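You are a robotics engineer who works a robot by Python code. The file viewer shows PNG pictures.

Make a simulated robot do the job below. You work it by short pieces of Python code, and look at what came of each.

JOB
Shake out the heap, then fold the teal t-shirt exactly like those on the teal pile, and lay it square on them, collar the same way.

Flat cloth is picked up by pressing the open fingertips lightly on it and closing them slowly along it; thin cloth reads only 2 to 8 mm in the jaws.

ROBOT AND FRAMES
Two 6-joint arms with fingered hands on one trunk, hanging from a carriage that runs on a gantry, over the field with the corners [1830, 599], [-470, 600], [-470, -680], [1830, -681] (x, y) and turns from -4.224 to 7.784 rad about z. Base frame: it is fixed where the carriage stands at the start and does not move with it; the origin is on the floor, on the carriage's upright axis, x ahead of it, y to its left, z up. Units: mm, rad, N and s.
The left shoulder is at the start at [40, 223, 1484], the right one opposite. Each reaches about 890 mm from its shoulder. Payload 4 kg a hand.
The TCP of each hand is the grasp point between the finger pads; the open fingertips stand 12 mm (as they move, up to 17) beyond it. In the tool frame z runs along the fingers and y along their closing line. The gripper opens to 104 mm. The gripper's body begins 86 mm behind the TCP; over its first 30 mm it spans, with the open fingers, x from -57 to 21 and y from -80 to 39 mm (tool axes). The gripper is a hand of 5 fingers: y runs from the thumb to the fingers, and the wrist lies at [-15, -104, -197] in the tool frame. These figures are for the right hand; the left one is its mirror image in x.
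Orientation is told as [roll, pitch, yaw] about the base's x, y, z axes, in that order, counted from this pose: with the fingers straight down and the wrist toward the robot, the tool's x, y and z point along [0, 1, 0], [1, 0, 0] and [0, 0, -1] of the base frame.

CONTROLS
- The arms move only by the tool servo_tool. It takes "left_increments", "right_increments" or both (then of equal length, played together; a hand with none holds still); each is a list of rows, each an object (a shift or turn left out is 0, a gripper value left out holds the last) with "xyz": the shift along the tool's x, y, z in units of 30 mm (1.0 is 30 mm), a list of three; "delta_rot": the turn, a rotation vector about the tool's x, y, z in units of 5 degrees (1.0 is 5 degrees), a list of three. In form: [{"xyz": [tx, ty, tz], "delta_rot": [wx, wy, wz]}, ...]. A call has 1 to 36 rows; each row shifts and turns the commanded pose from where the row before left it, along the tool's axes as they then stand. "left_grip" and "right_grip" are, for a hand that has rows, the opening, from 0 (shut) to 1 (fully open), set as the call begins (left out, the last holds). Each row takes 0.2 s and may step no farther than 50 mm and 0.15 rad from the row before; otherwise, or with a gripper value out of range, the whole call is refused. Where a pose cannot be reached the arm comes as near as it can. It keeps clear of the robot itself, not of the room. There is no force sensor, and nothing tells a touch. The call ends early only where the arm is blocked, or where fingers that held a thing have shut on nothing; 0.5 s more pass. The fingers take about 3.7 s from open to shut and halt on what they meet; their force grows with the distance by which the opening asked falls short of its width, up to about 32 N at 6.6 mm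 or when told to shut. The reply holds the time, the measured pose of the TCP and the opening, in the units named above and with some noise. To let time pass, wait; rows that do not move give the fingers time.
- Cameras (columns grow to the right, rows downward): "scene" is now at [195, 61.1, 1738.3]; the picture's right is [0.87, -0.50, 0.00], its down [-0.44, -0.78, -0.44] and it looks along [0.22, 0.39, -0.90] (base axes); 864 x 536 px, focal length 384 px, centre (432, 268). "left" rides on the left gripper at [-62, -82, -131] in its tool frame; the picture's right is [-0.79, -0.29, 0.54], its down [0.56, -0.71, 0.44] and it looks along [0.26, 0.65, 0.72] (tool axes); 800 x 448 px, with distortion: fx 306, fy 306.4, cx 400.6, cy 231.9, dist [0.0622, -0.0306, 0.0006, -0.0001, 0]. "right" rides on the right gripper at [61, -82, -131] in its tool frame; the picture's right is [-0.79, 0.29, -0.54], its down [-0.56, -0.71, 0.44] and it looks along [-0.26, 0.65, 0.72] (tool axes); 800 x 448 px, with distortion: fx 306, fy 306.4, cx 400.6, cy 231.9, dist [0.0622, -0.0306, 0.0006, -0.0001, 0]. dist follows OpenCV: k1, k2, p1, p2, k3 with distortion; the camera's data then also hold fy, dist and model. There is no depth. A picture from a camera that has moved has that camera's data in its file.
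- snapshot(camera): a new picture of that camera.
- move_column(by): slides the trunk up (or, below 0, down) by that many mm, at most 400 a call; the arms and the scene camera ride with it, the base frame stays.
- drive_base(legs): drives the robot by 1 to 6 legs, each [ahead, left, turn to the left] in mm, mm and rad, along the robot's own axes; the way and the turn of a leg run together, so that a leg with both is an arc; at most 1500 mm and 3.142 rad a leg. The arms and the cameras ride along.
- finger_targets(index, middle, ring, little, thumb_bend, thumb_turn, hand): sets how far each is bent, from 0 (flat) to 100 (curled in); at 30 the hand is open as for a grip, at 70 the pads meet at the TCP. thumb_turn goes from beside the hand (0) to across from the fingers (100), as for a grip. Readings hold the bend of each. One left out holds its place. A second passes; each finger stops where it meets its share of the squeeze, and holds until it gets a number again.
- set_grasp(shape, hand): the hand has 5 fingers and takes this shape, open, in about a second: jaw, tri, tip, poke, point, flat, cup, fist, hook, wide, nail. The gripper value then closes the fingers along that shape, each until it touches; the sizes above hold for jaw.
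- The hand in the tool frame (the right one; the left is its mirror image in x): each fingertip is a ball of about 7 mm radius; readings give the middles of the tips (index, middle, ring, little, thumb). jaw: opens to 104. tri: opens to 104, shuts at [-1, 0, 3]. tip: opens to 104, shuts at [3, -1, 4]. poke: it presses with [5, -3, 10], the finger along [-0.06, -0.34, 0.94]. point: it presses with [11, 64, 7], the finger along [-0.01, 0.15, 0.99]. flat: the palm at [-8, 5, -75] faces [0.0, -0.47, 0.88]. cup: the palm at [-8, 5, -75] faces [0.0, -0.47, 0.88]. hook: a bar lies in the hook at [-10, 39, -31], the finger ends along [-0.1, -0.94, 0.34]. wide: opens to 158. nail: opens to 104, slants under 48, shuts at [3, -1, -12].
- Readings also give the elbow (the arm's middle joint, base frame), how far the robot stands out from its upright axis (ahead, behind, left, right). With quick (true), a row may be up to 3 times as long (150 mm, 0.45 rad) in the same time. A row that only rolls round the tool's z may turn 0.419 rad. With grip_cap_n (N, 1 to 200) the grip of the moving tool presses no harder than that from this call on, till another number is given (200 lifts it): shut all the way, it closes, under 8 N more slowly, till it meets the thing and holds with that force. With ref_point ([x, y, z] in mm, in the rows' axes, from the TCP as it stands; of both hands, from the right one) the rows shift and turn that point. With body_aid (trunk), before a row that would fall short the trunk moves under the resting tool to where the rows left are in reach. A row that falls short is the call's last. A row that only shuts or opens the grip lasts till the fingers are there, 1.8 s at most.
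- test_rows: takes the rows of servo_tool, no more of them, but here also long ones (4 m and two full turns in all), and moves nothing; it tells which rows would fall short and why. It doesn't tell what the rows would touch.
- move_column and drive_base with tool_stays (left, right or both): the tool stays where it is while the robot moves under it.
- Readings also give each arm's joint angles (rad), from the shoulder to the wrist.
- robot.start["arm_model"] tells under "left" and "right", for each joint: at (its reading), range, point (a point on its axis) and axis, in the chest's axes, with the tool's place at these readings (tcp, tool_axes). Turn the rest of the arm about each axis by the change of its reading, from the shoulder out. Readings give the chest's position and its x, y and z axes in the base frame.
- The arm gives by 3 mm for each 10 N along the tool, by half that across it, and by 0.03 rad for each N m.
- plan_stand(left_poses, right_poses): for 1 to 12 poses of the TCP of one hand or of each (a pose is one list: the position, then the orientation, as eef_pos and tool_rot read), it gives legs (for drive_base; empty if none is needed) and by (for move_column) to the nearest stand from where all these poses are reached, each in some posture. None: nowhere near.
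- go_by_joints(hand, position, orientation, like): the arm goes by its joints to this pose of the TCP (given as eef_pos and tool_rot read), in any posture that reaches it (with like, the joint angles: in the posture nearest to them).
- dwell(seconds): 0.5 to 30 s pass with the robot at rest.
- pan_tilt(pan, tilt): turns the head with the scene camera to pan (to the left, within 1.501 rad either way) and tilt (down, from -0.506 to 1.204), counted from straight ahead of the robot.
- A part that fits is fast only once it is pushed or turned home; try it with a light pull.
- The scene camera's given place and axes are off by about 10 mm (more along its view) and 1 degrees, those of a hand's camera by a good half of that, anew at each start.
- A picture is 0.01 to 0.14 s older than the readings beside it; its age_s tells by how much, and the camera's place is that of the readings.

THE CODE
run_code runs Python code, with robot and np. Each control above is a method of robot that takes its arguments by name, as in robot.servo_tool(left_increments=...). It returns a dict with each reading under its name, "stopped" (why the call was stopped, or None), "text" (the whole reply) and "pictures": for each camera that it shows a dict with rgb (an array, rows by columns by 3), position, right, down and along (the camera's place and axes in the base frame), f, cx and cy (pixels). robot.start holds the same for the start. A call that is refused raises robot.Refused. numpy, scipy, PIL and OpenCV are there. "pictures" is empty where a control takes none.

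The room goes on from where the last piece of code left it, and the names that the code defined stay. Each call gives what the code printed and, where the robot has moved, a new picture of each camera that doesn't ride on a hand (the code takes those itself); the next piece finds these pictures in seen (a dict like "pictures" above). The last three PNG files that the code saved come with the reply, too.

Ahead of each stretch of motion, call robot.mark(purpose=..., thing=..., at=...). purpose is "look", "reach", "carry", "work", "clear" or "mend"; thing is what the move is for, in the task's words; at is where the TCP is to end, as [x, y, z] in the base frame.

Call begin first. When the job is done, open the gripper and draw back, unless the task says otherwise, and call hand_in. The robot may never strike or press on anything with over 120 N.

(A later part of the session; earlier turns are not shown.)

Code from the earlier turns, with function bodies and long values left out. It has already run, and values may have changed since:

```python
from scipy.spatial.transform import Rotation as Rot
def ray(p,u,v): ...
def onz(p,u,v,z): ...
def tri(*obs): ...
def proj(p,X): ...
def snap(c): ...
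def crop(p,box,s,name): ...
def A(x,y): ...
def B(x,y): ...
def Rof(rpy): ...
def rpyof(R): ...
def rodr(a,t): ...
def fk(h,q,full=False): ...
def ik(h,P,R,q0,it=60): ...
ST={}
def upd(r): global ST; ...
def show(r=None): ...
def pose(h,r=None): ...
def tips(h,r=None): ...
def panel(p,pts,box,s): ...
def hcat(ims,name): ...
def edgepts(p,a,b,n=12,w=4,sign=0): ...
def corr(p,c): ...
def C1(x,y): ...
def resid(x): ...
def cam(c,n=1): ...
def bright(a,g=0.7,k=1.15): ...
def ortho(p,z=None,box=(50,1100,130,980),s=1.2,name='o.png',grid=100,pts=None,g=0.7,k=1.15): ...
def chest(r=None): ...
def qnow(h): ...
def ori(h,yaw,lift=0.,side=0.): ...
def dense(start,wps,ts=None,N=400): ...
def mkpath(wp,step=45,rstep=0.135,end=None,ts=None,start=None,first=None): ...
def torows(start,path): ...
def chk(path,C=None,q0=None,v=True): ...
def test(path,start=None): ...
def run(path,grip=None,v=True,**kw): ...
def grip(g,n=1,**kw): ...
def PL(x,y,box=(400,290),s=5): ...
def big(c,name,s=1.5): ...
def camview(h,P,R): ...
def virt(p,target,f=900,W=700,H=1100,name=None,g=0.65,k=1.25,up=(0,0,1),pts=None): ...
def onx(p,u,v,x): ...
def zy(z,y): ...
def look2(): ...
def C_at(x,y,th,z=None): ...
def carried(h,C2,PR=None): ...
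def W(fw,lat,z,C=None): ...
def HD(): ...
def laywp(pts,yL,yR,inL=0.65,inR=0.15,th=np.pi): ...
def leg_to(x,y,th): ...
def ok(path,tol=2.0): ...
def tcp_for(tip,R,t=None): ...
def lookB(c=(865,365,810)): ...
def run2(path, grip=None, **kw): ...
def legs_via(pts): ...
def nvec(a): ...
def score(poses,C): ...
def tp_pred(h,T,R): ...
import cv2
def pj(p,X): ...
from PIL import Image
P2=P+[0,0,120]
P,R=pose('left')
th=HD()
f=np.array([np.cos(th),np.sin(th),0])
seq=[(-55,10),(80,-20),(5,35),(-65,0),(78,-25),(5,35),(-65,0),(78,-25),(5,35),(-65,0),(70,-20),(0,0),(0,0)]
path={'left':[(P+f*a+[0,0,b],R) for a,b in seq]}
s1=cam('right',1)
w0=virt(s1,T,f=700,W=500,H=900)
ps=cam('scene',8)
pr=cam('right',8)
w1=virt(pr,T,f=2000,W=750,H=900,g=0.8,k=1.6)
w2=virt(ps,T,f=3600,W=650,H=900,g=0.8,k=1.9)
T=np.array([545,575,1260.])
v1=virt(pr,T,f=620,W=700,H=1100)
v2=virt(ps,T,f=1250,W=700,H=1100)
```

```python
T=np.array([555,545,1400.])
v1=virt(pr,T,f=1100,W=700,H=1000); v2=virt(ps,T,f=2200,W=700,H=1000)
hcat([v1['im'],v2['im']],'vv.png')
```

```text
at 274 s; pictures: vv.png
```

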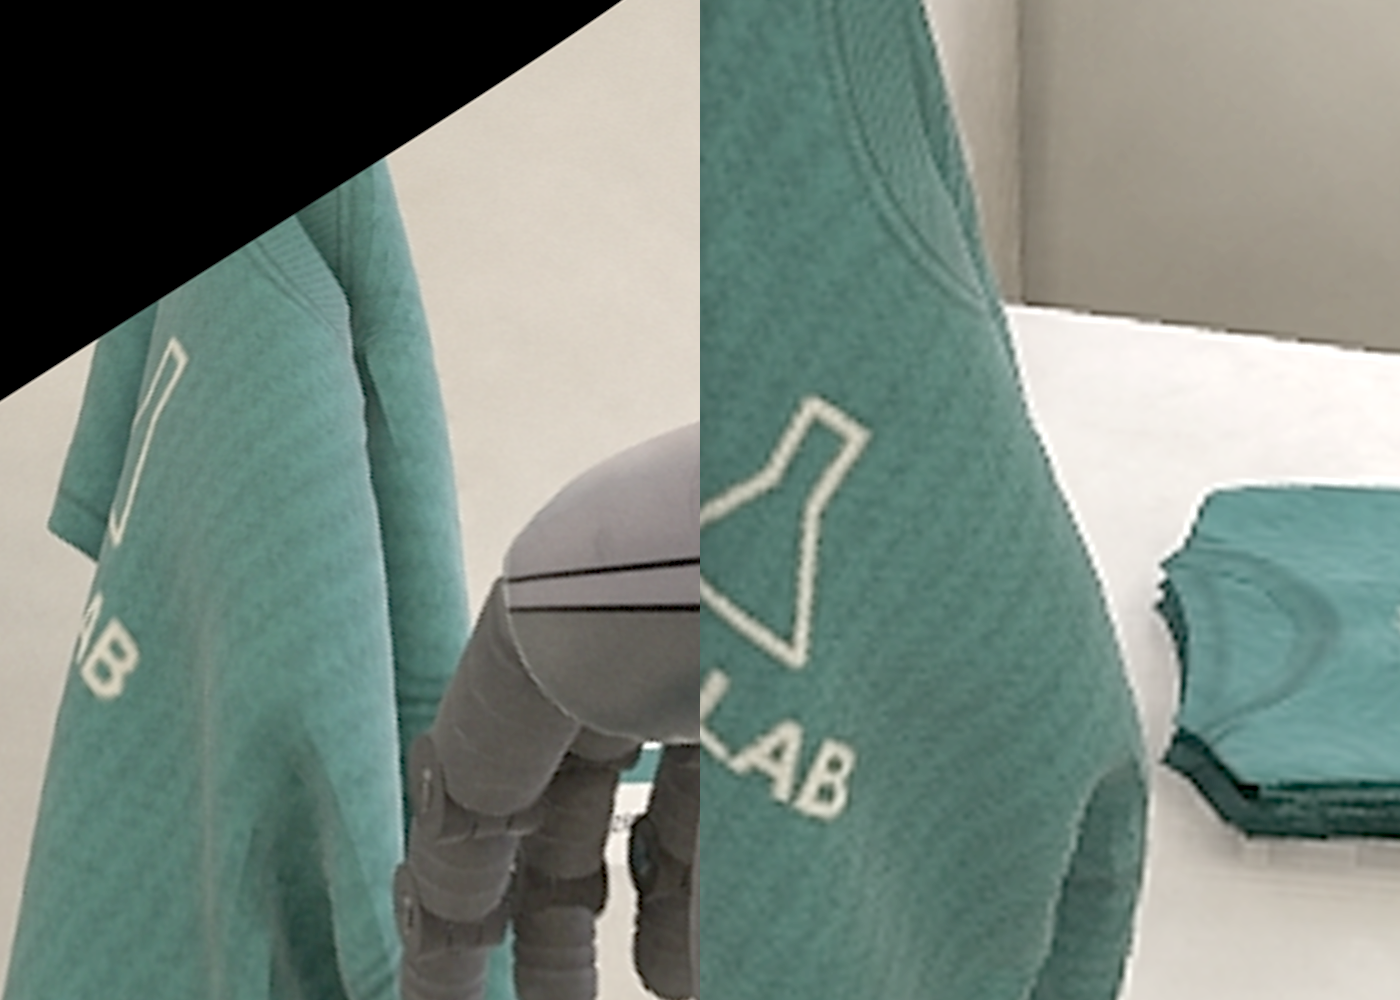

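```python
cb=tri((v1,350,340),(v2,285,312)); print(cb)
cb=cb[0]
th=HD(); PL,RL=pose('left')
off=cb-PL; print(off)
dy=-0.5
PL2=W(660,35,1600); RL2=ori('left',th-0.7+dy,1.2)
cb2=PL2+Rot.from_euler('z',dy).apply(off); print(PL2,cb2)
for yw in (0,0.15,0.3):
  for sd in (1.0,1.2):
    RR=ori('right',th+yw,0,sd)
    pre=cb2-RR[:,2]*120
    print(yw,sd,pre.round())
    path=mkpath({'left':[(PL2,RL2)],'right':[(pre,RR)]},step=40,first=20,end=20)
    q=chk(path)
    chk({'right':[(cb2+RR[:,2]*20,RR)]},q0=q)
```

```text
(array([ 559.342,  562.498, 1456.884]), [1.4532454938923618, 1.4532454938922412])
[  25.542  -57.202 -203.716]
[ 528.982  520.274 1600.   ] [ 523.973  457.829 1396.284]
0 1.0 [ 538.  358. 1461.]
left 11 rows; worst 0.0 jump 0.06 margin 0.43 bad [] q [ 1.1   0.03  1.52  1.42 -1.15 -0.54]
right 11 rows; worst 0.0 jump 0.17 margin 0.33 bad [] q [ 0.96  0.1   1.71  0.84 -1.67  0.87]
right 1 rows; worst 0.0 jump 0.36 margin 0.14 bad [] q [ 0.81 -0.26  1.7   0.48 -1.58  0.72]
0 1.2 [ 539.  347. 1440.]
left 12 rows; worst 0.0 jump 0.05 margin 0.43 bad [] q [ 1.1   0.03  1.52  1.42 -1.15 -0.54]
right 12 rows; worst 0.0 jump 0.16 margin 0.39 bad [] q [ 0.83  0.2   1.74  1.03 -1.46  0.93]
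right 1 rows; worst 0.0 jump 0.4 margin 0.19 bad [] q [ 0.74 -0.21  1.73  0.65 -1.44  0.8 ]
0.15 1.0 [ 552.  361. 1461.]
left 11 rows; worst 0.0 jump 0.06 margin 0.43 bad [] q [ 1.1   0.03  1.52  1.42 -1.15 -0.54]
right 11 rows; worst 0.0 jump 0.15 margin 0.34 bad [] q [ 1.05  0.13  1.51  0.99 -1.67  0.72]
right 1 rows; worst 0.0 jump 0.32 margin 0.21 bad [] q [ 0.86 -0.19  1.62  0.67 -1.61  0.65]
0.15 1.2 [ 556.  351. 1440.]
left 11 rows; worst 0.0 jump 0.06 margin 0.43 bad [] q [ 1.1   0.03  1.52  1.42 -1.15 -0.54]
right 11 rows; worst 0.0 jump 0.16 margin 0.38 bad [] q [ 0.94  0.21  1.51  1.19 -1.5   0.75]
right 1 rows; worst 0.0 jump 0.34 margin 0.27 bad [] q [ 0.8  -0.13  1.63  0.85 -1.48  0.73]
0.3 1.0 [ 567.  366. 1461.]
left 10 rows; worst 0.0 jump 0.06 margin 0.43 bad [] q [ 1.1   0.03  1.52  1.42 -1.15 -0.54]
right 10 rows; worst 0.0 jump 0.15 margin 0.32 bad [] q [ 1.17  0.13  1.26  1.09 -1.68  0.54]
right 1 rows; worst 0.0 jump 0.26 margin 0.27 bad [] q [ 0.92 -0.13  1.51  0.84 -1.64  0.57]
0.3 1.2 [ 571.  356. 1440.]
left 11 rows; worst 0.0 jump 0.06 margin 0.43 bad [] q [ 1.1   0.03  1.52  1.42 -1.15 -0.54]
right 11 rows; worst 0.0 jump 0.15 margin 0.37 bad [] q [ 1.09  0.2   1.22  1.29 -1.56  0.56]
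right 1 rows; worst 0.0 jump 0.29 margin 0.32 bad [] q [ 0.87 -0.08  1.51  1.02 -1.53  0.64]
at 274 s; pictures: none, as the robot has not moved
```

```python
PL2=W(660,5,1600); RL2=ori('left',th-0.7+dy,1.2)
cb2=PL2+Rot.from_euler('z',dy).apply(off); print(PL2,cb2)
RR=ori('right',th+0.2,0,1.2); pre=cb2-RR[:,2]*125
path=mkpath({'left':[(PL2,RL2)],'right':[(pre,RR)]},step=40,first=20,end=15)
q=chk(path); chk({'right':[(cb2+RR[:,2]*20,RR)]},q0=q); ok(path)
robot.mark(purpose='reach',thing='teal t-shirt',at=pre.tolist())
run(path,grip={'right':0.45})
upd(robot.dwell(seconds=1.5))
ps=cam('scene',4); pr=cam('right',4)
T=cb2
v1=virt(pr,T,f=700,W=700,H=1000); v2=virt(ps,T,f=2200,W=700,H=1000)
hcat([v1['im'],v2['im']],'vv.png'); print(pr['position'],tips('right'))
```

```text
[ 533.05  490.55 1600.  ] [ 528.041  428.105 1396.284]
left 11 rows; worst 0.0 jump 0.05 margin 0.36 bad [] q [ 1.1  -0.04  1.52  1.34 -1.15 -0.54]
right 11 rows; worst 0.0 jump 0.15 margin 0.38 bad [] q [ 1.01  0.28  1.37  1.3  -1.53  0.66]
right 1 rows; worst 0.0 jump 0.31 margin 0.37 bad [] q [ 0.82 -0.03  1.6   0.99 -1.5   0.71]
left at [ 532.5  489.5 1601. ] err [-0.5 -1.1  1. ] 0.006 gap 0.0 t 276.7
right at [ 566.7  317.9 1442.3] err [ 0.2 -0.2  0.7] 0.006 gap 46.8 t 276.7
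[ 522.517  196.305 1549.598] [[ 591.974  333.839 1447.129]
 [ 595.348  328.406 1430.993]
 [ 599.295  318.59  1415.056]
 [ 604.97   300.464 1399.85 ]
 [ 536.846  310.006 1440.902]]
at 279 s; pictures: scene, vv.png
```

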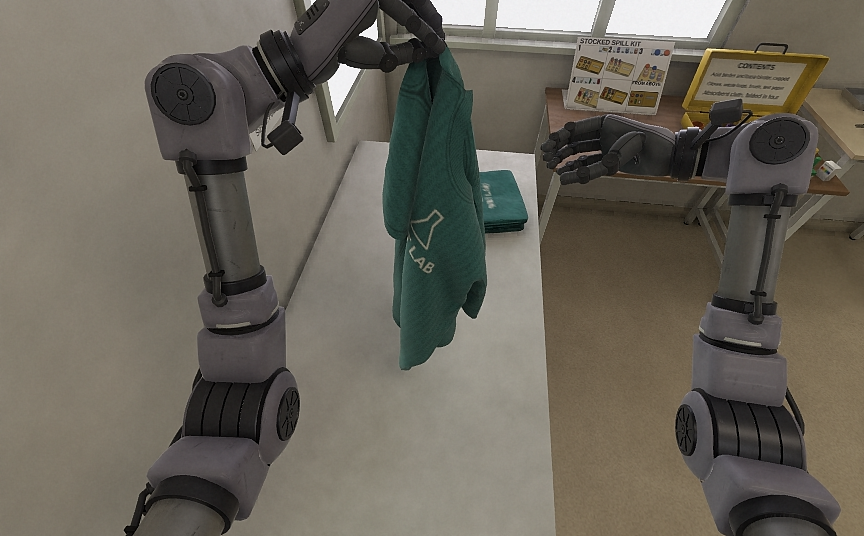

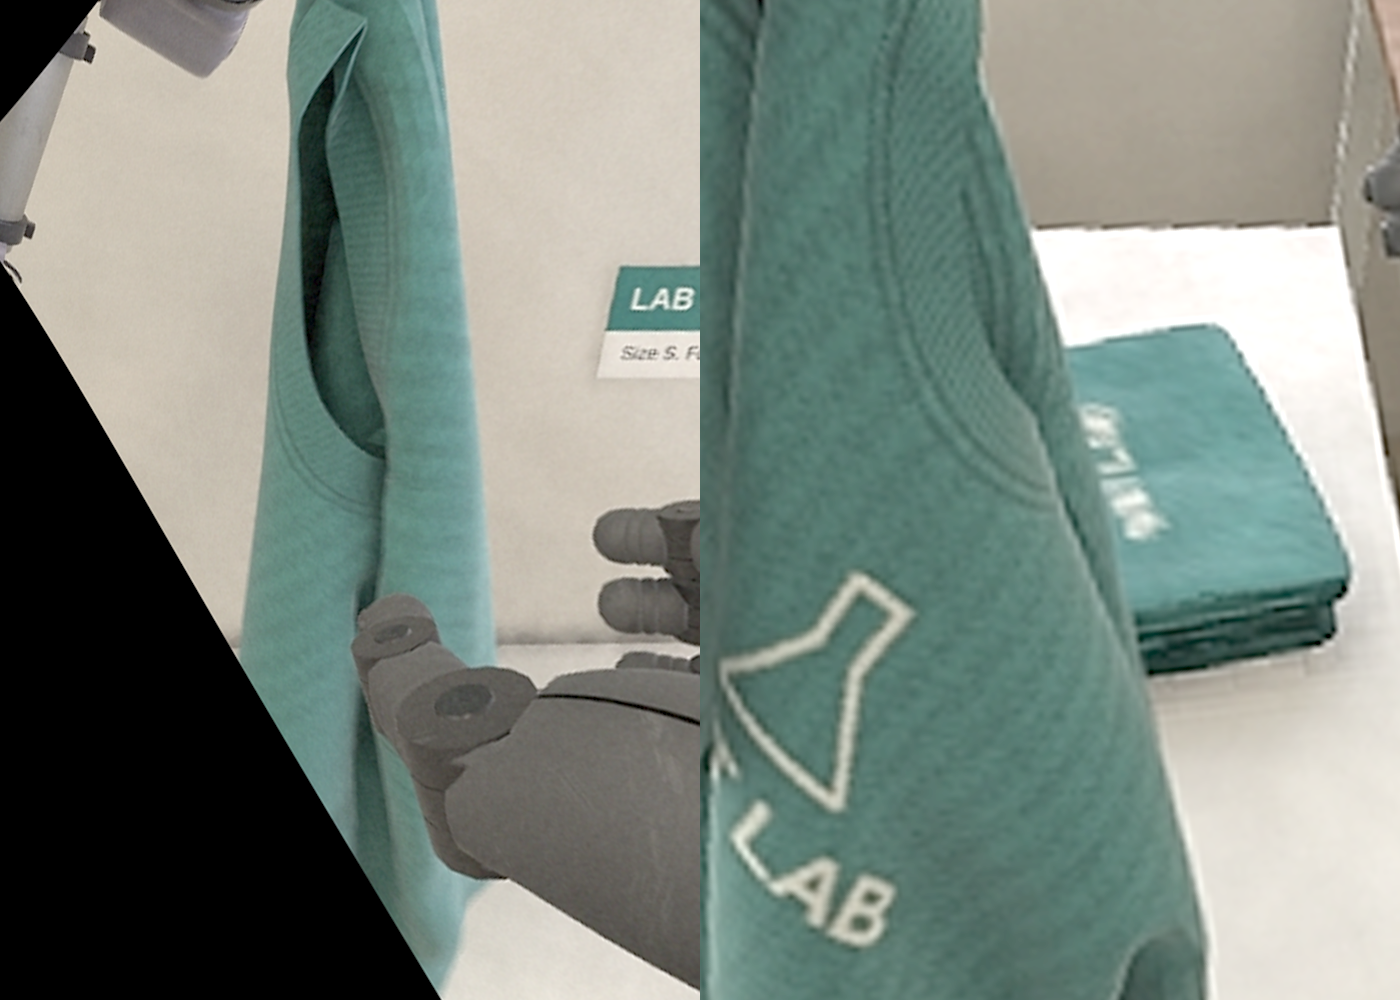

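```python
ps=cam('scene',4); pr=cam('right',4)
v1=virt(pr,T,f=700,W=700,H=1000); v2=virt(ps,T,f=2200,W=700,H=1000)
print('cb',tri((v1,382,510),(v2,355,503)))
print('tip',tri((v1,385,457),(v2,335,410)))
im1=np.array(v1['im']).copy(); im2=np.array(v2['im']).copy()
for (u,v),col in zip([(355,503),(385,580),(410,650),(445,720),(395,470),(425,600),(490,900)],[(255,0,0),(255,128,0),(255,255,0),(0,255,0),(0,0,255),(255,0,255),(0,0,0)]):
    cv2.circle(im2,(u,v),4,col,-1)
    for x in np.arange(480,620,20):
        X=onx(v2,u,v,x); p=pj(v1,X)
        cv2.circle(im1,(int(p[0]),int(p[1])),3,col,-1)
        if x in(500,560): cv2.putText(im1,str(x),(int(p[0]),int(p[1])-5),0,0.45,col,1)
    print((u,v),onx(v2,u,v,520).round(),onx(v2,u,v,540).round(),onx(v2,u,v,560).round())
hcat([Image.fromarray(im1),Image.fromarray(im2)],'vv.png')
```

```text
cb (array([ 539.266,  427.788, 1388.782]), [2.804689585369183, 2.8046895853689113])
tip (array([ 541.998,  431.534, 1414.295]), [0.5323398956627775, 0.5323398956625003])
(355, 503) [ 520.  427. 1402.] [ 540.  427. 1385.] [ 560.  426. 1367.]
(385, 580) [ 520.  419. 1375.] [ 540.  418. 1357.] [ 560.  418. 1338.]
(410, 650) [ 520.  412. 1349.] [ 540.  411. 1329.] [ 560.  410. 1309.]
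(445, 720) [ 520.  402. 1322.] [ 540.  400. 1300.] [ 560.  399. 1279.]
(395, 470) [ 520.  417. 1413.] [ 540.  416. 1396.] [ 560.  415. 1379.]
(425, 600) [ 520.  408. 1368.] [ 540.  407. 1349.] [ 560.  406. 1330.]
(490, 900) [ 520.  386. 1242.] [ 540.  384. 1217.] [ 560.  381. 1192.]
at 282 s; pictures: vv.png
```

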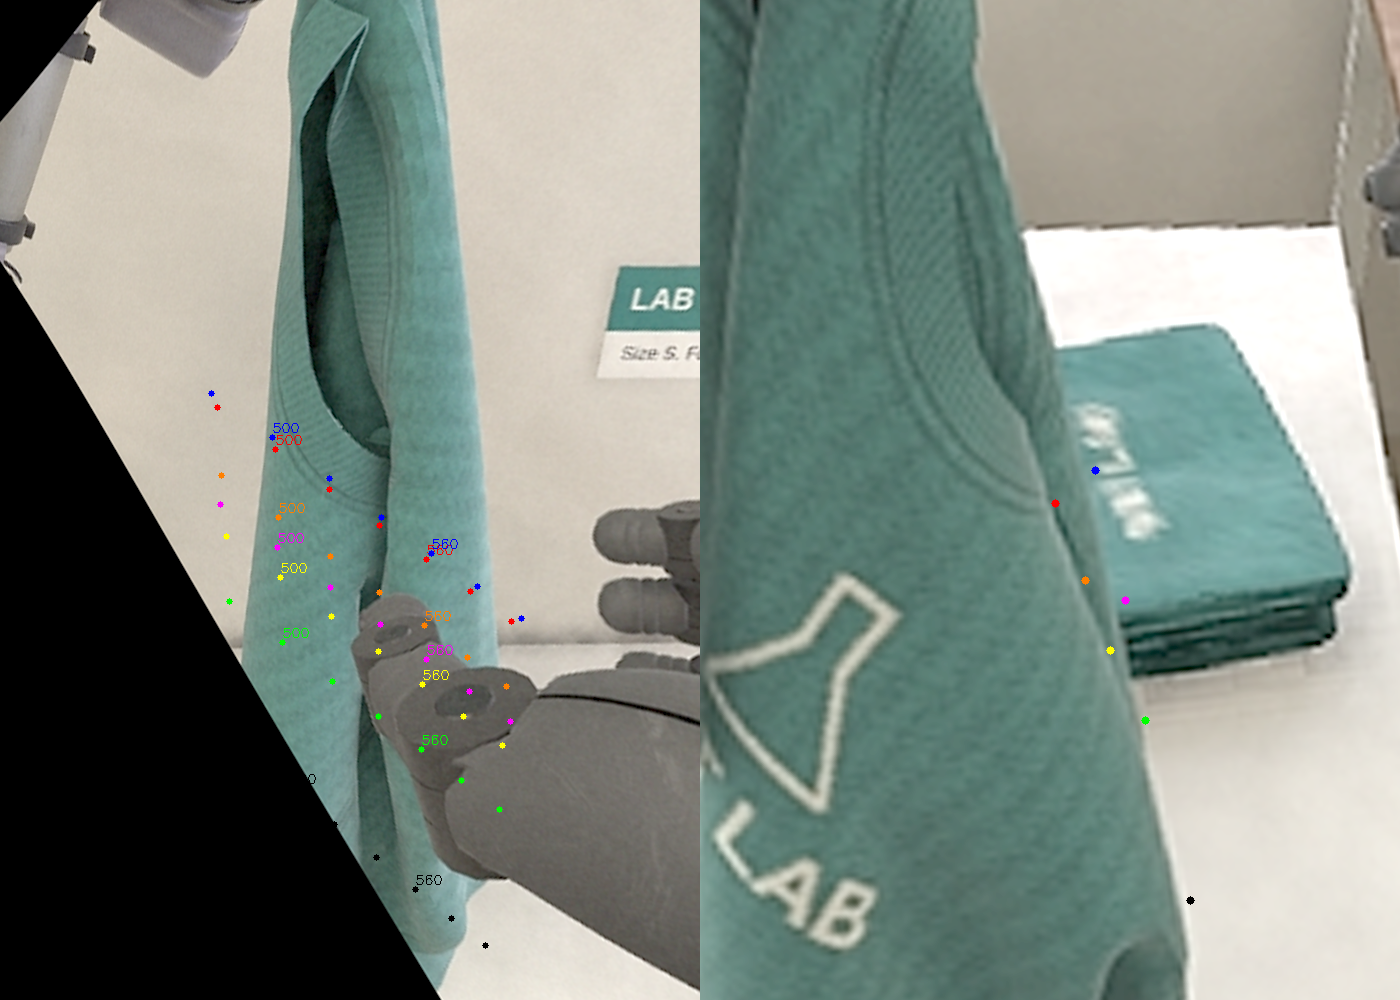

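```python
RR=ori('right',th+0.05,0,1.2)
G=np.array([546,411,1342.])+RR[:,2]*24
path=mkpath({'right':[(G-RR[:,2]*75,RR),(G,RR)]},step=30,first=20,end=10)
chk(path); ok(path)
robot.mark(purpose='reach',thing='teal t-shirt',at=G.tolist())
run(path,grip={'right':0.85})
ps=cam('scene',2); pr=cam('right',2)
v1=virt(pr,G,f=600,W=700,H=900); v2=virt(ps,G,f=2200,W=700,H=900)
hcat([v1['im'],v2['im']],'vv.png'); print(tips('right'))
```

```text
right 7 rows; worst 0.0 jump 0.09 margin 0.36 bad [] q [ 0.7  -0.04  1.61  0.88 -1.35  0.69]
right at [ 541.2  432.9 1333.2] err [-0.7 -0.1 -0.1] 0.003 gap 88.3 t 283.7
[[ 589.547  450.004 1340.602]
 [ 591.06   442.628 1322.394]
 [ 593.881  431.074 1304.593]
 [ 595.081  408.831 1288.727]
 [ 488.798  425.28  1332.923]]
at 284 s; pictures: scene, vv.png
```

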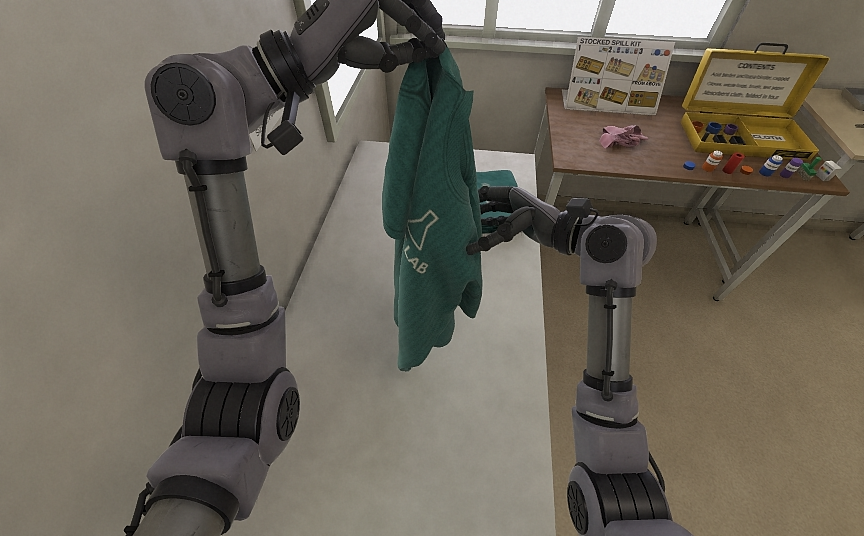

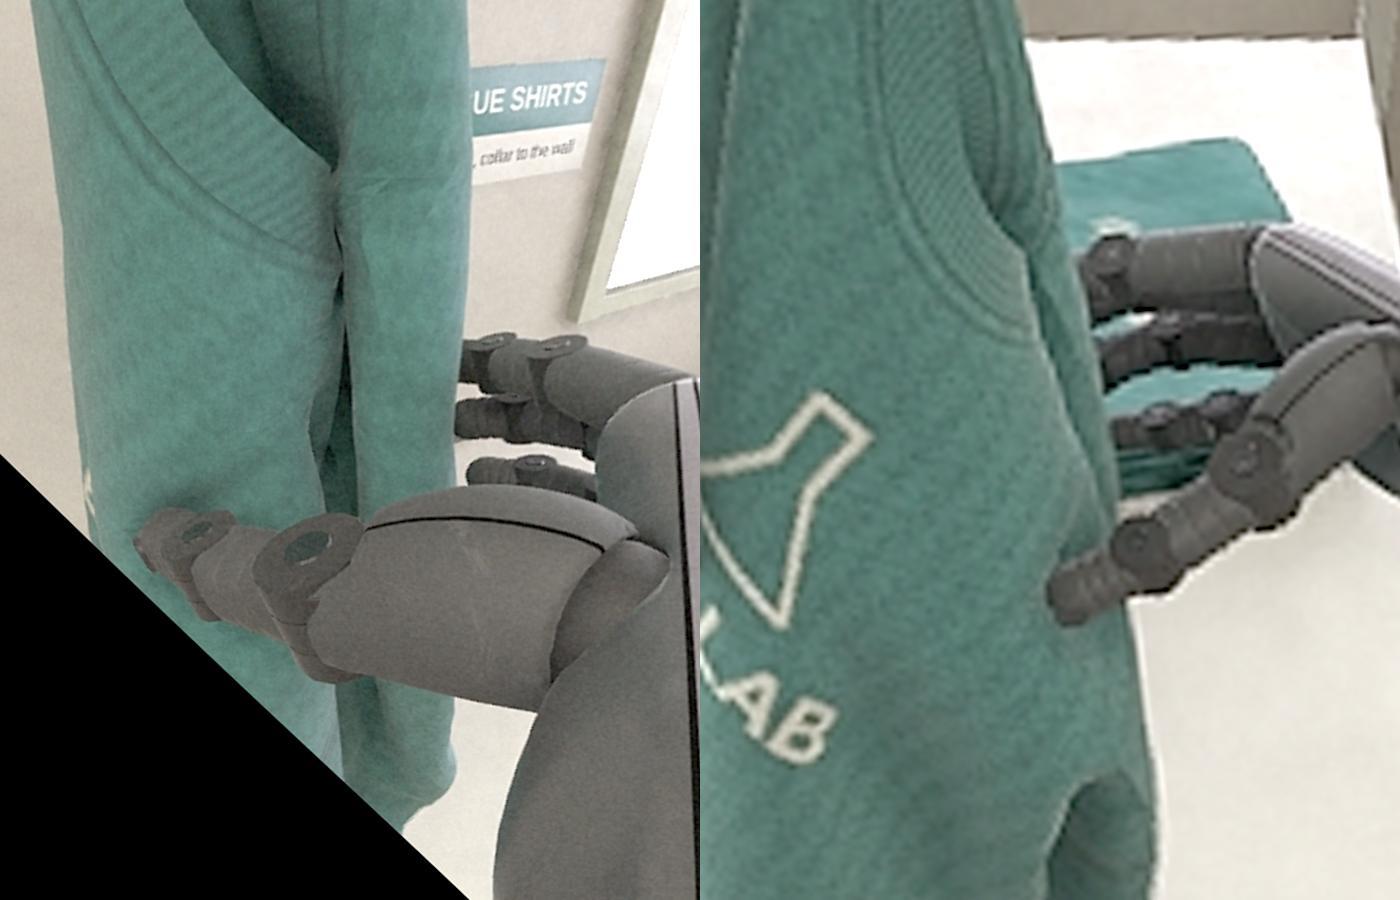

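```python
grip({'right':0.0},1)
if ST['right_finger_gap']>8: grip({'right':0.0},1)
ps=cam('scene',2); pr=cam('right',2)
v1=virt(pr,G,f=600,W=700,H=900); v2=virt(ps,G,f=2200,W=700,H=900)
hcat([v1['im'],v2['im']],'vv.png'); print(tips('right'))
```

```text
right gap 0.0 pos [541.2, 433.0, 1333.1] bend [70.0, 71.0, 72.0, 72.0, 70.0, 100.0] t 289.5
[[ 543.125  439.435 1337.646]
 [ 544.521  434.268 1321.48 ]
 [ 542.406  424.567 1307.975]
 [ 548.217  405.896 1298.056]
 [ 531.311  433.599 1329.463]]
at 290 s; pictures: scene, vv.png
```

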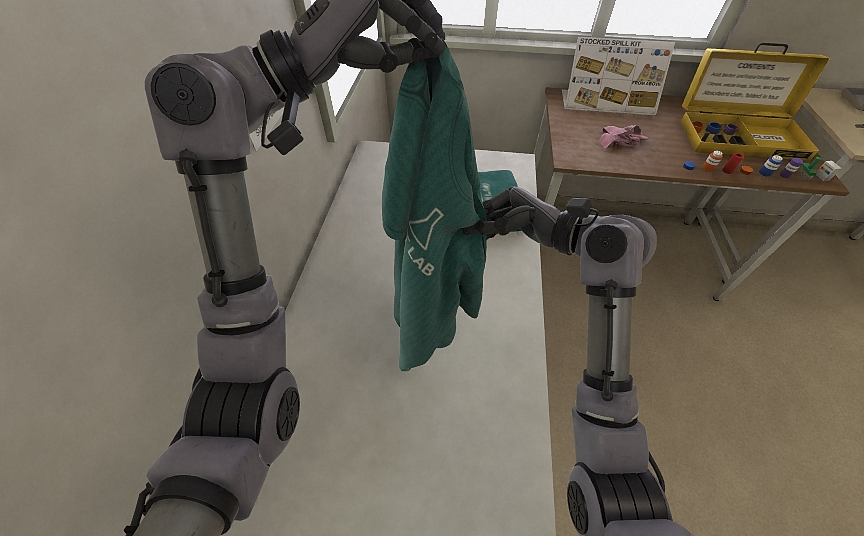

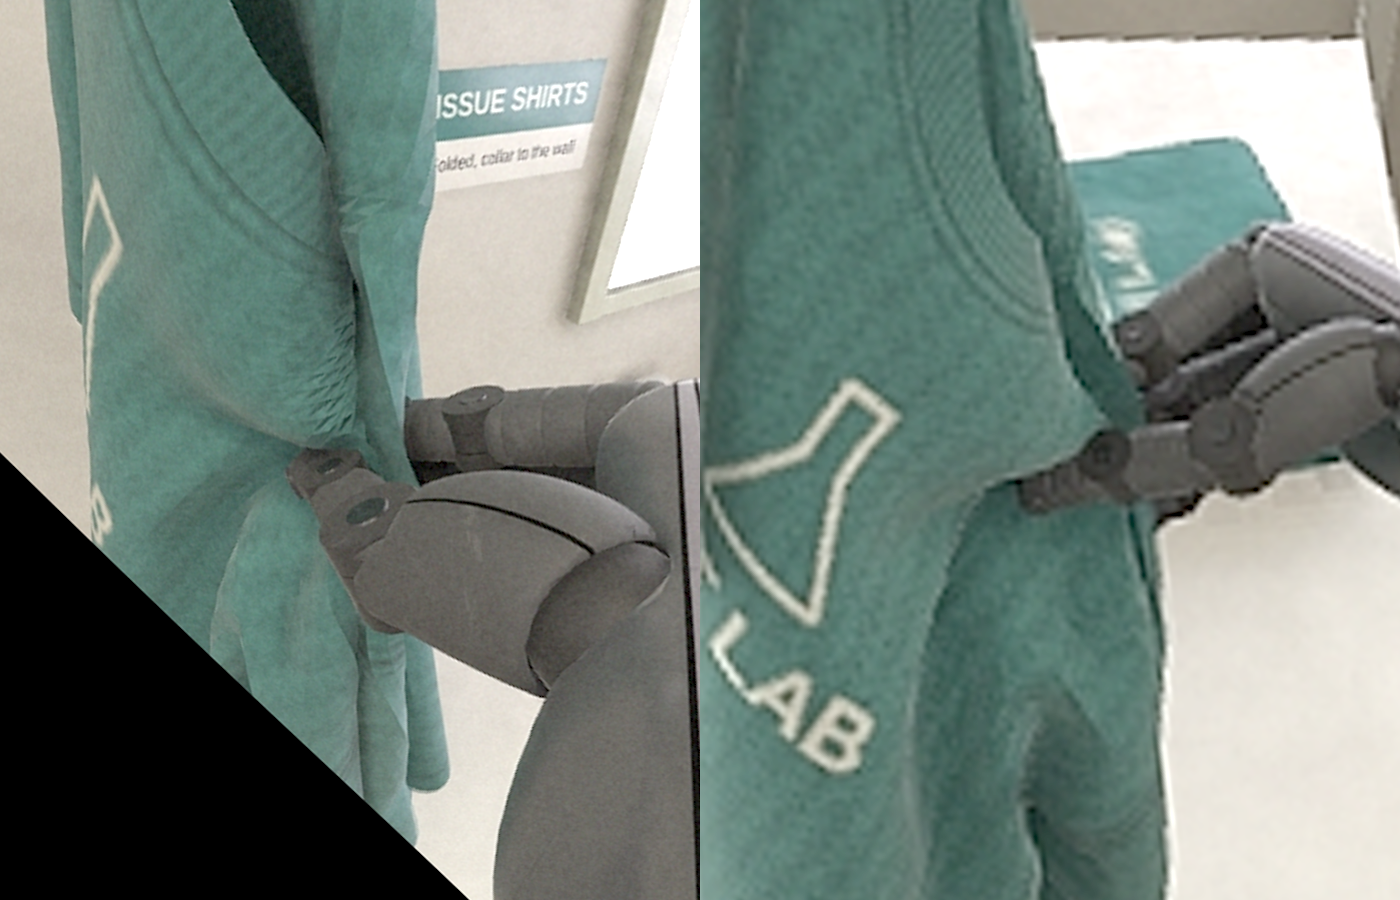

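```python
from scipy.spatial.transform import Rotation as Rot, Slerp
th=HD(); PL,RL=pose('left'); PR,RR=pose('right')
PL2=W(690,128,1575); PR2=W(690,-132,1522)
RL2=ori('left',th-0.7,1.05); RR2=ori('right',th+0.65,0.95)
def spread(PL,RL,PR,RR,PL2,RL2,PR2,RR2,n=5,dmid=None):
    d0=PR-PL; d1=PR2-PL2; L0=np.linalg.norm(d0); L1=np.linalg.norm(d1)
    sl=Slerp([0,1],Rot.from_matrix([RL,RL2])); sr=Slerp([0,1],Rot.from_matrix([RR,RR2]))
    wl=[];wr=[]
    for t in np.linspace(0,1,n+1)[1:]:
        d=d0*(1-t)+d1*t; L=L0*(1-t)+L1*t-(0 if dmid is None else dmid*np.sin(np.pi*t))
        d=d/np.linalg.norm(d)*L; p=PL*(1-t)+PL2*t
        wl.append((p,sl(t).as_matrix())); wr.append((p+d,sr(t).as_matrix()))
    return {'left':wl,'right':wr}
path=mkpath(spread(PL,RL,PR,RR,PL2,RL2,PR2,RR2,5,20),step=38,first=18,end=20)
print([round(np.linalg.norm(a[0]-b[0])) for a,b in zip(path['left'],path['right'])])
chk(path); ok(path)
robot.mark(purpose='work',thing='teal t-shirt',at=PR2.tolist())
run(path)
ps=big('scene','s.png',1.6)
```

```text
[268, 262, 257, 253, 250, 250, 250, 253, 256, 259, 265]
left 11 rows; worst 0.0 jump 0.05 margin 0.36 bad [] q [ 1.    0.05  1.76  0.82 -1.15 -0.26]
right 11 rows; worst 0.0 jump 0.1 margin 0.37 bad [] q [ 0.92  0.02  1.8   0.72 -1.21 -0.26]
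left at [ 547.   616.7 1574.7] err [ 0.9  0.2 -0.3] 0.006 gap 0.0 t 293.2
right at [ 582.2  358.6 1522. ] err [ 0.8 -0.3  0. ] 0.007 gap 0.0 t 293.2
at 293 s; pictures: scene, s.png
```

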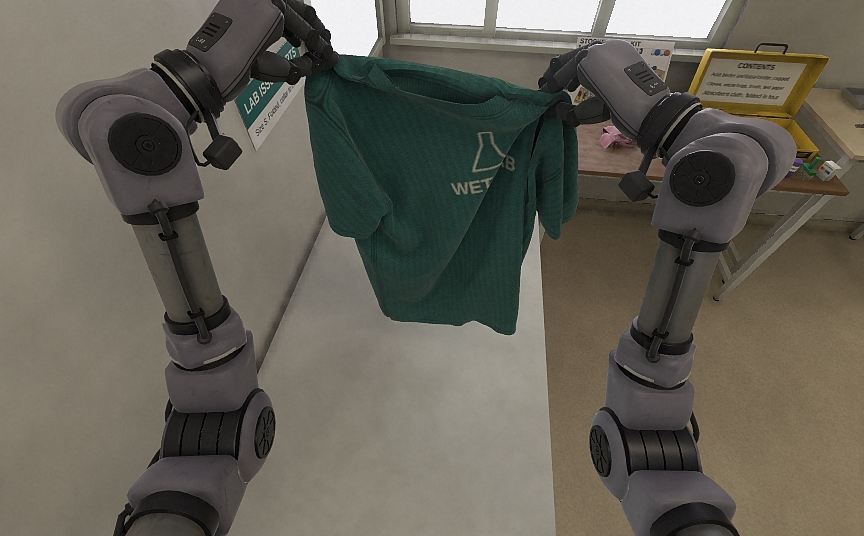

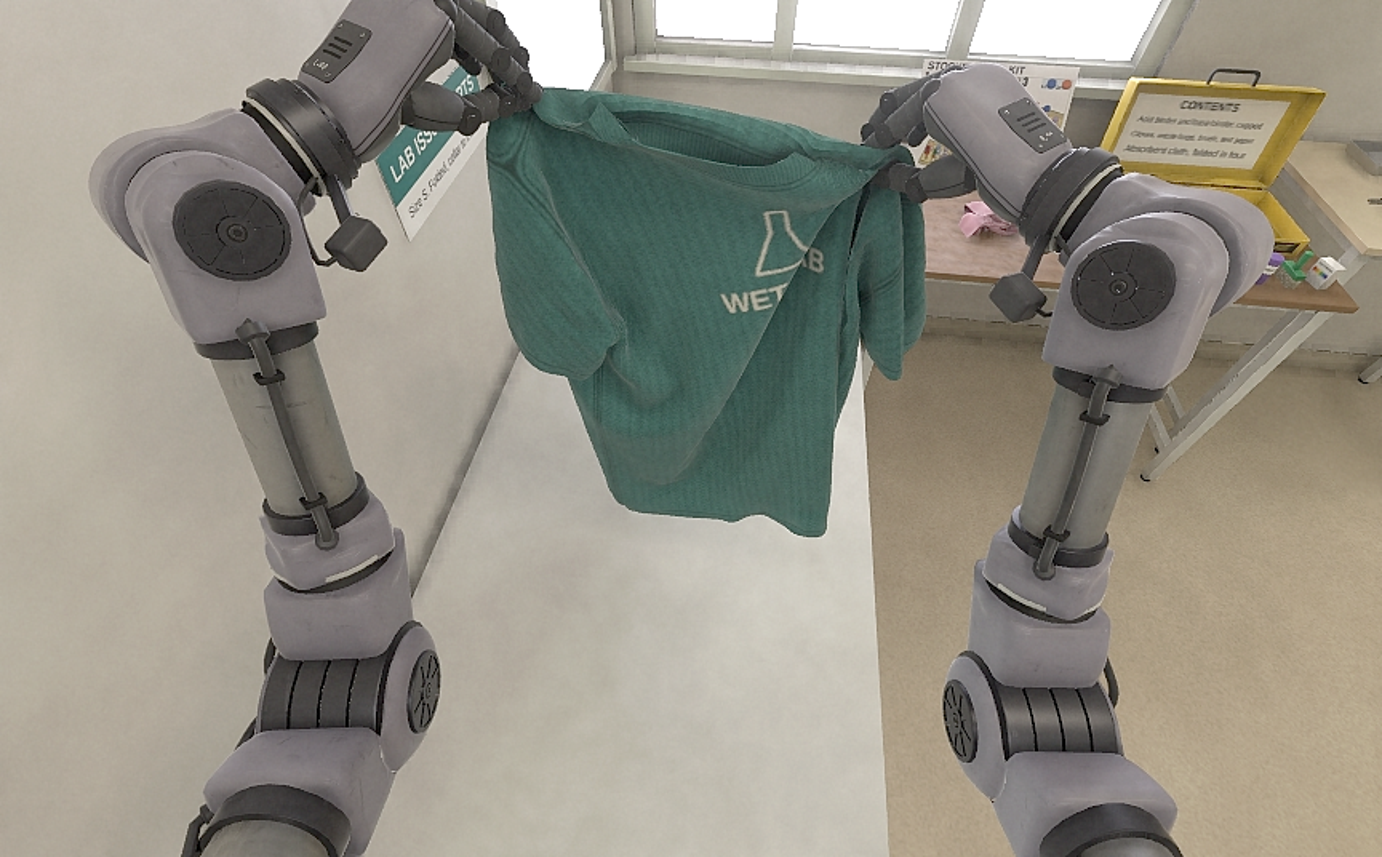

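```python
PL,RL=pose('left'); PR,RR=pose('right'); f=np.array([np.cos(th),np.sin(th),0])
seq=[(-45,10),(65,-20),(5,30),(-55,0),(65,-25),(5,30),(-55,0),(45,-15),(10,0),(10,0)]
n=len(seq)
path={'left':[(PL+f*a+[0,0,b],RL) for a,b in seq],'right':[(PR+f*a+[0,0,b]+np.array([0,3,-15.])*min(1,(i+1)/3),RR) for i,(a,b) in enumerate(seq)]}
chk(path); ok(path)
robot.mark(purpose='work',thing='teal t-shirt',at=path['right'][-1][0].tolist())
run(path,quick=True)
upd(robot.dwell(seconds=1.5))
ps=cam('scene',3)
T=np.array([575,490,1200.])
v2=virt(ps,T,f=1200,W=1000,H=1100,name='vv.png')
```

```text
left 10 rows; worst 0.1 jump 0.52 margin 0.45 bad [] q [ 1.01  0.05  1.71  0.83 -1.13 -0.29]
right 10 rows; worst 0.0 jump 0.52 margin 0.41 bad [] q [ 0.9   0.01  1.76  0.72 -1.17 -0.3 ]
left at [ 556.4  617.3 1575.3] err [-0.5 -0.8  0.6] 0.002 gap 0.0 t 298.4
right at [ 591.2  363.  1506.6] err [-0.9  0.  -0.4] 0.002 gap 0.0 t 298.4
at 300 s; pictures: scene, vv.png
```

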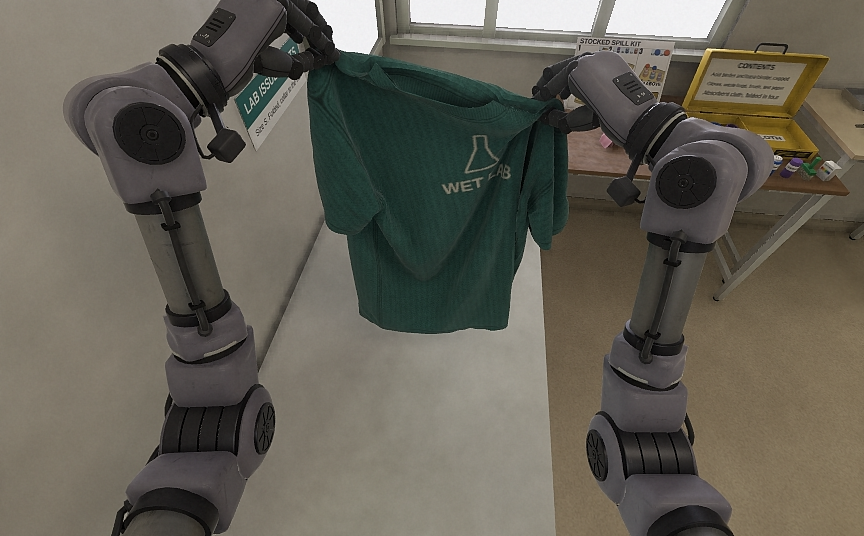

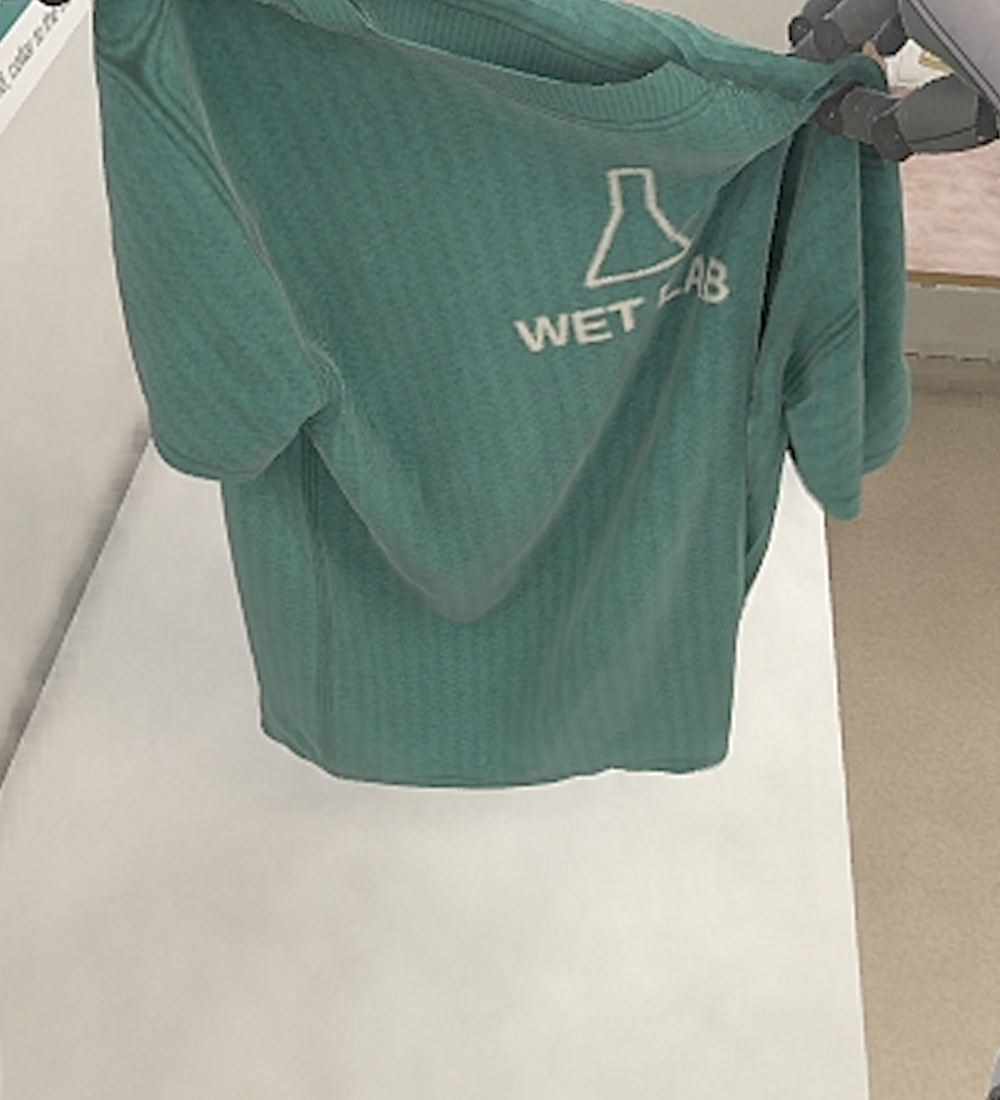

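```python
ps=cam('scene',10)
T=np.array([575,490,960.])
v2=virt(ps,T,f=3200,W=1500,H=700,name='vv.png',g=0.8,k=1.7)
pl=big('left','l.png',1.4); pr=big('right','r.png',1.4)
```

```text
at 301 s; pictures: vv.png, l.png, r.png
```

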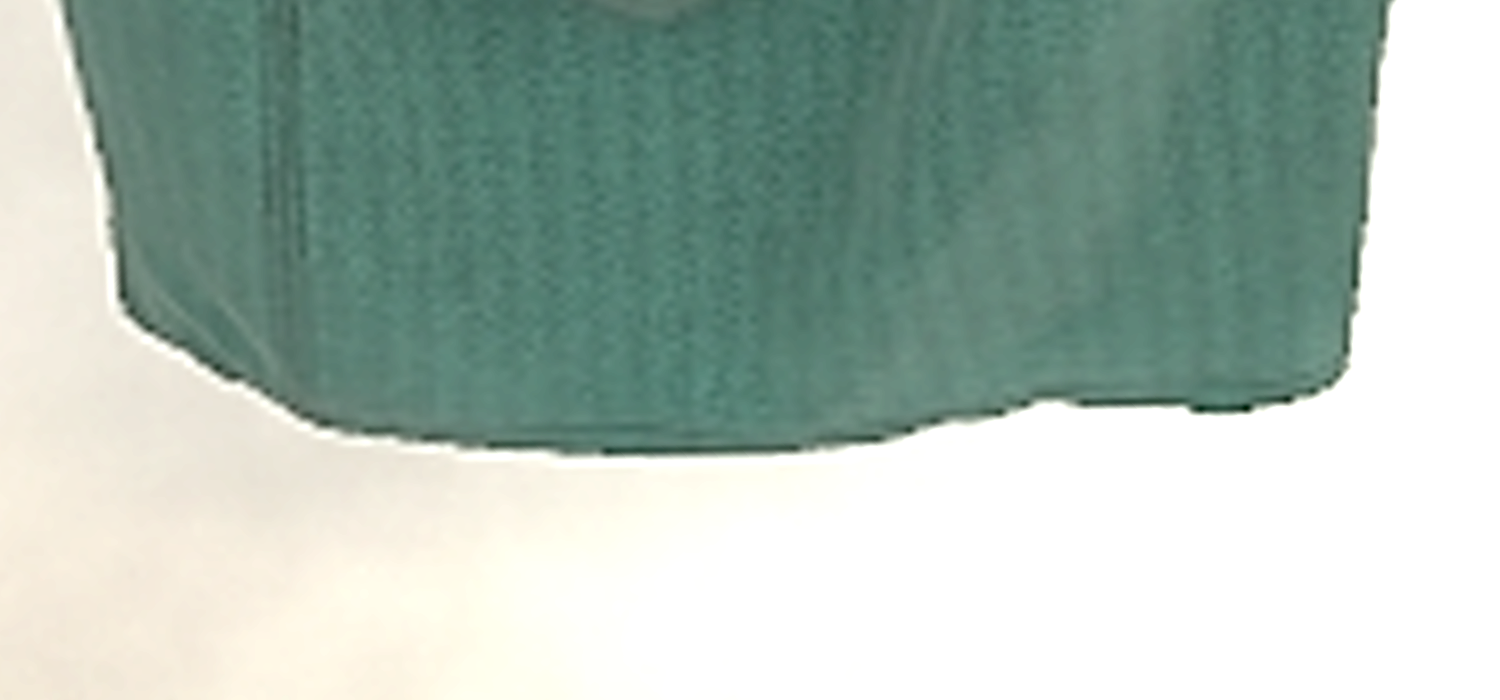

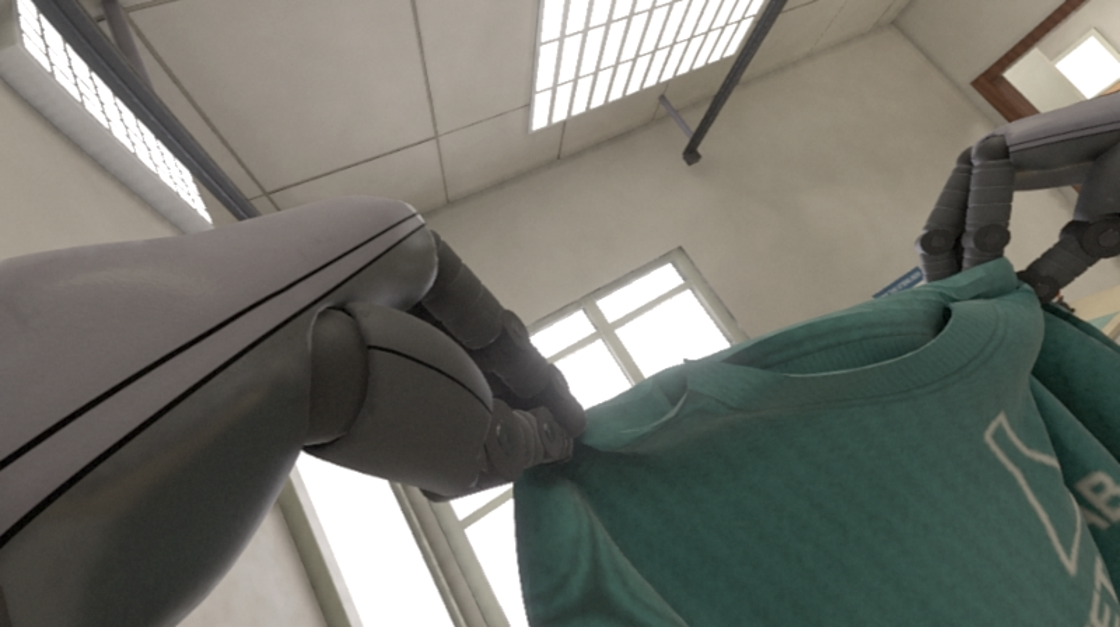

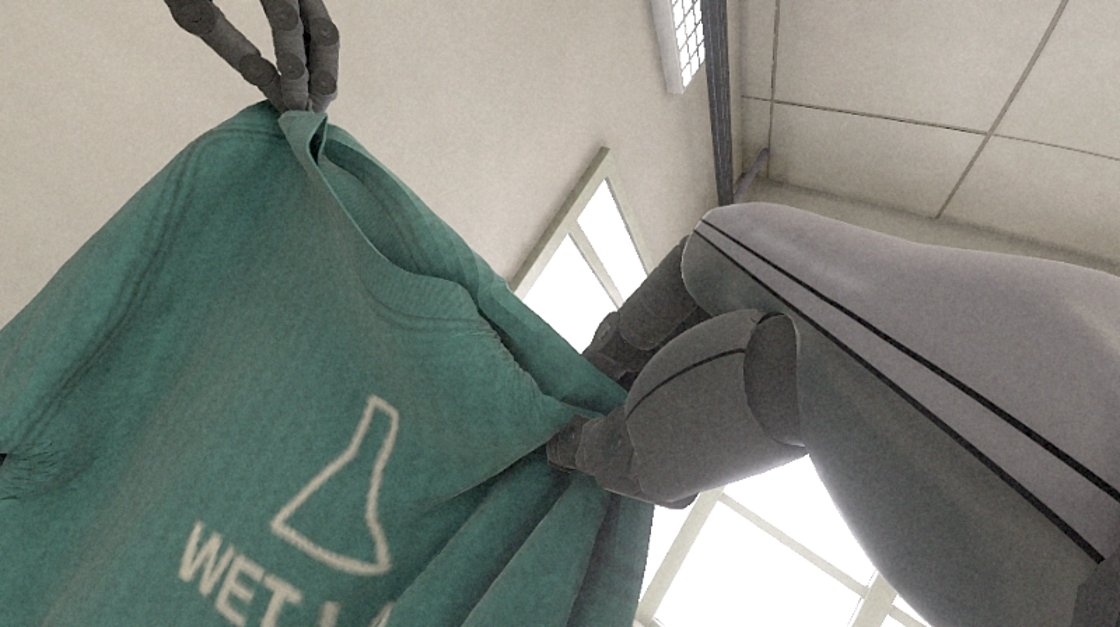

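```python
th=HD(); PL,RL=pose('left'); PR,RR=pose('right')
PL2=W(650,25,1620); RL2=ori('left',th-1.05,1.2)
RR1=ori('right',th+0.35,0.35,0.8); RR2=ori('right',th+0.15,0,1.2)
PR1=PL2+np.array([20,-120,-225.])
path=mkpath(spread(PL,RL,PR,RR,PL2,RL2,PR1,RR1,3,8),step=42,first=20,end=25)
chk(path); ok(path)
robot.mark(purpose='mend',thing='teal t-shirt',at=PR1.tolist())
run(path)
grip({'right':0.9},1)
PR2=PL2+np.array([30,-235,-350.])
path=mkpath({'right':[(PR1+[10,-75,-10],RR1),(PR2,RR2)]},step=40,first=20,end=20)
chk(path); ok(path)
robot.mark(purpose='mend',thing='teal t-shirt',at=PR2.tolist())
run2(path)
upd(robot.dwell(seconds=1.0))
ps=cam('scene',3); pr=cam('right',3)
T=PL2+[0,-80,-400]
v1=virt(pr,T,f=600,W=700,H=1000); v2=virt(ps,T,f=1900,W=700,H=1000)
hcat([v1['im'],v2['im']],'vv.png'); print(T,pr['position'],tips('right'))
```

```text
left 8 rows; worst 0.0 jump 0.04 margin 0.34 bad [] q [ 1.06 -0.07  1.69  1.12 -1.13 -0.38]
right 8 rows; worst 0.0 jump 0.11 margin 0.38 bad [] q [ 0.81 -0.02  1.75  0.69 -1.53  0.49]
left at [ 520.4  509.2 1620.4] err [-0.   0.2  0.4] 0.005 gap 0.0 t 303.2
right at [ 540.2  388.4 1395.5] err [-0.2 -0.6  0.5] 0.005 gap 0.0 t 303.2
right gap 96.1 pos [540.0, 388.2, 1395.6] bend [34.0, 34.0, 34.0, 34.0, 32.0, 98.0] t 304.4
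right 7 rows; worst 0.1 jump 0.15 margin 0.46 bad [] q [ 0.68  0.38  1.37  1.42 -1.34  0.39]
right at [ 551.2  273.6 1269.5] err [ 0.8 -0.4 -0.5] 0.003 gap 95.5 t 306.5
[ 520.43  429.01 1220.  ] [ 500.876  153.8   1377.302] [[ 596.463  297.425 1276.784]
 [ 602.733  289.728 1259.222]
 [ 605.639  277.507 1241.476]
 [ 609.151  255.022 1225.29 ]
 [ 497.375  260.844 1268.675]]
at 308 s; pictures: scene, vv.png
```

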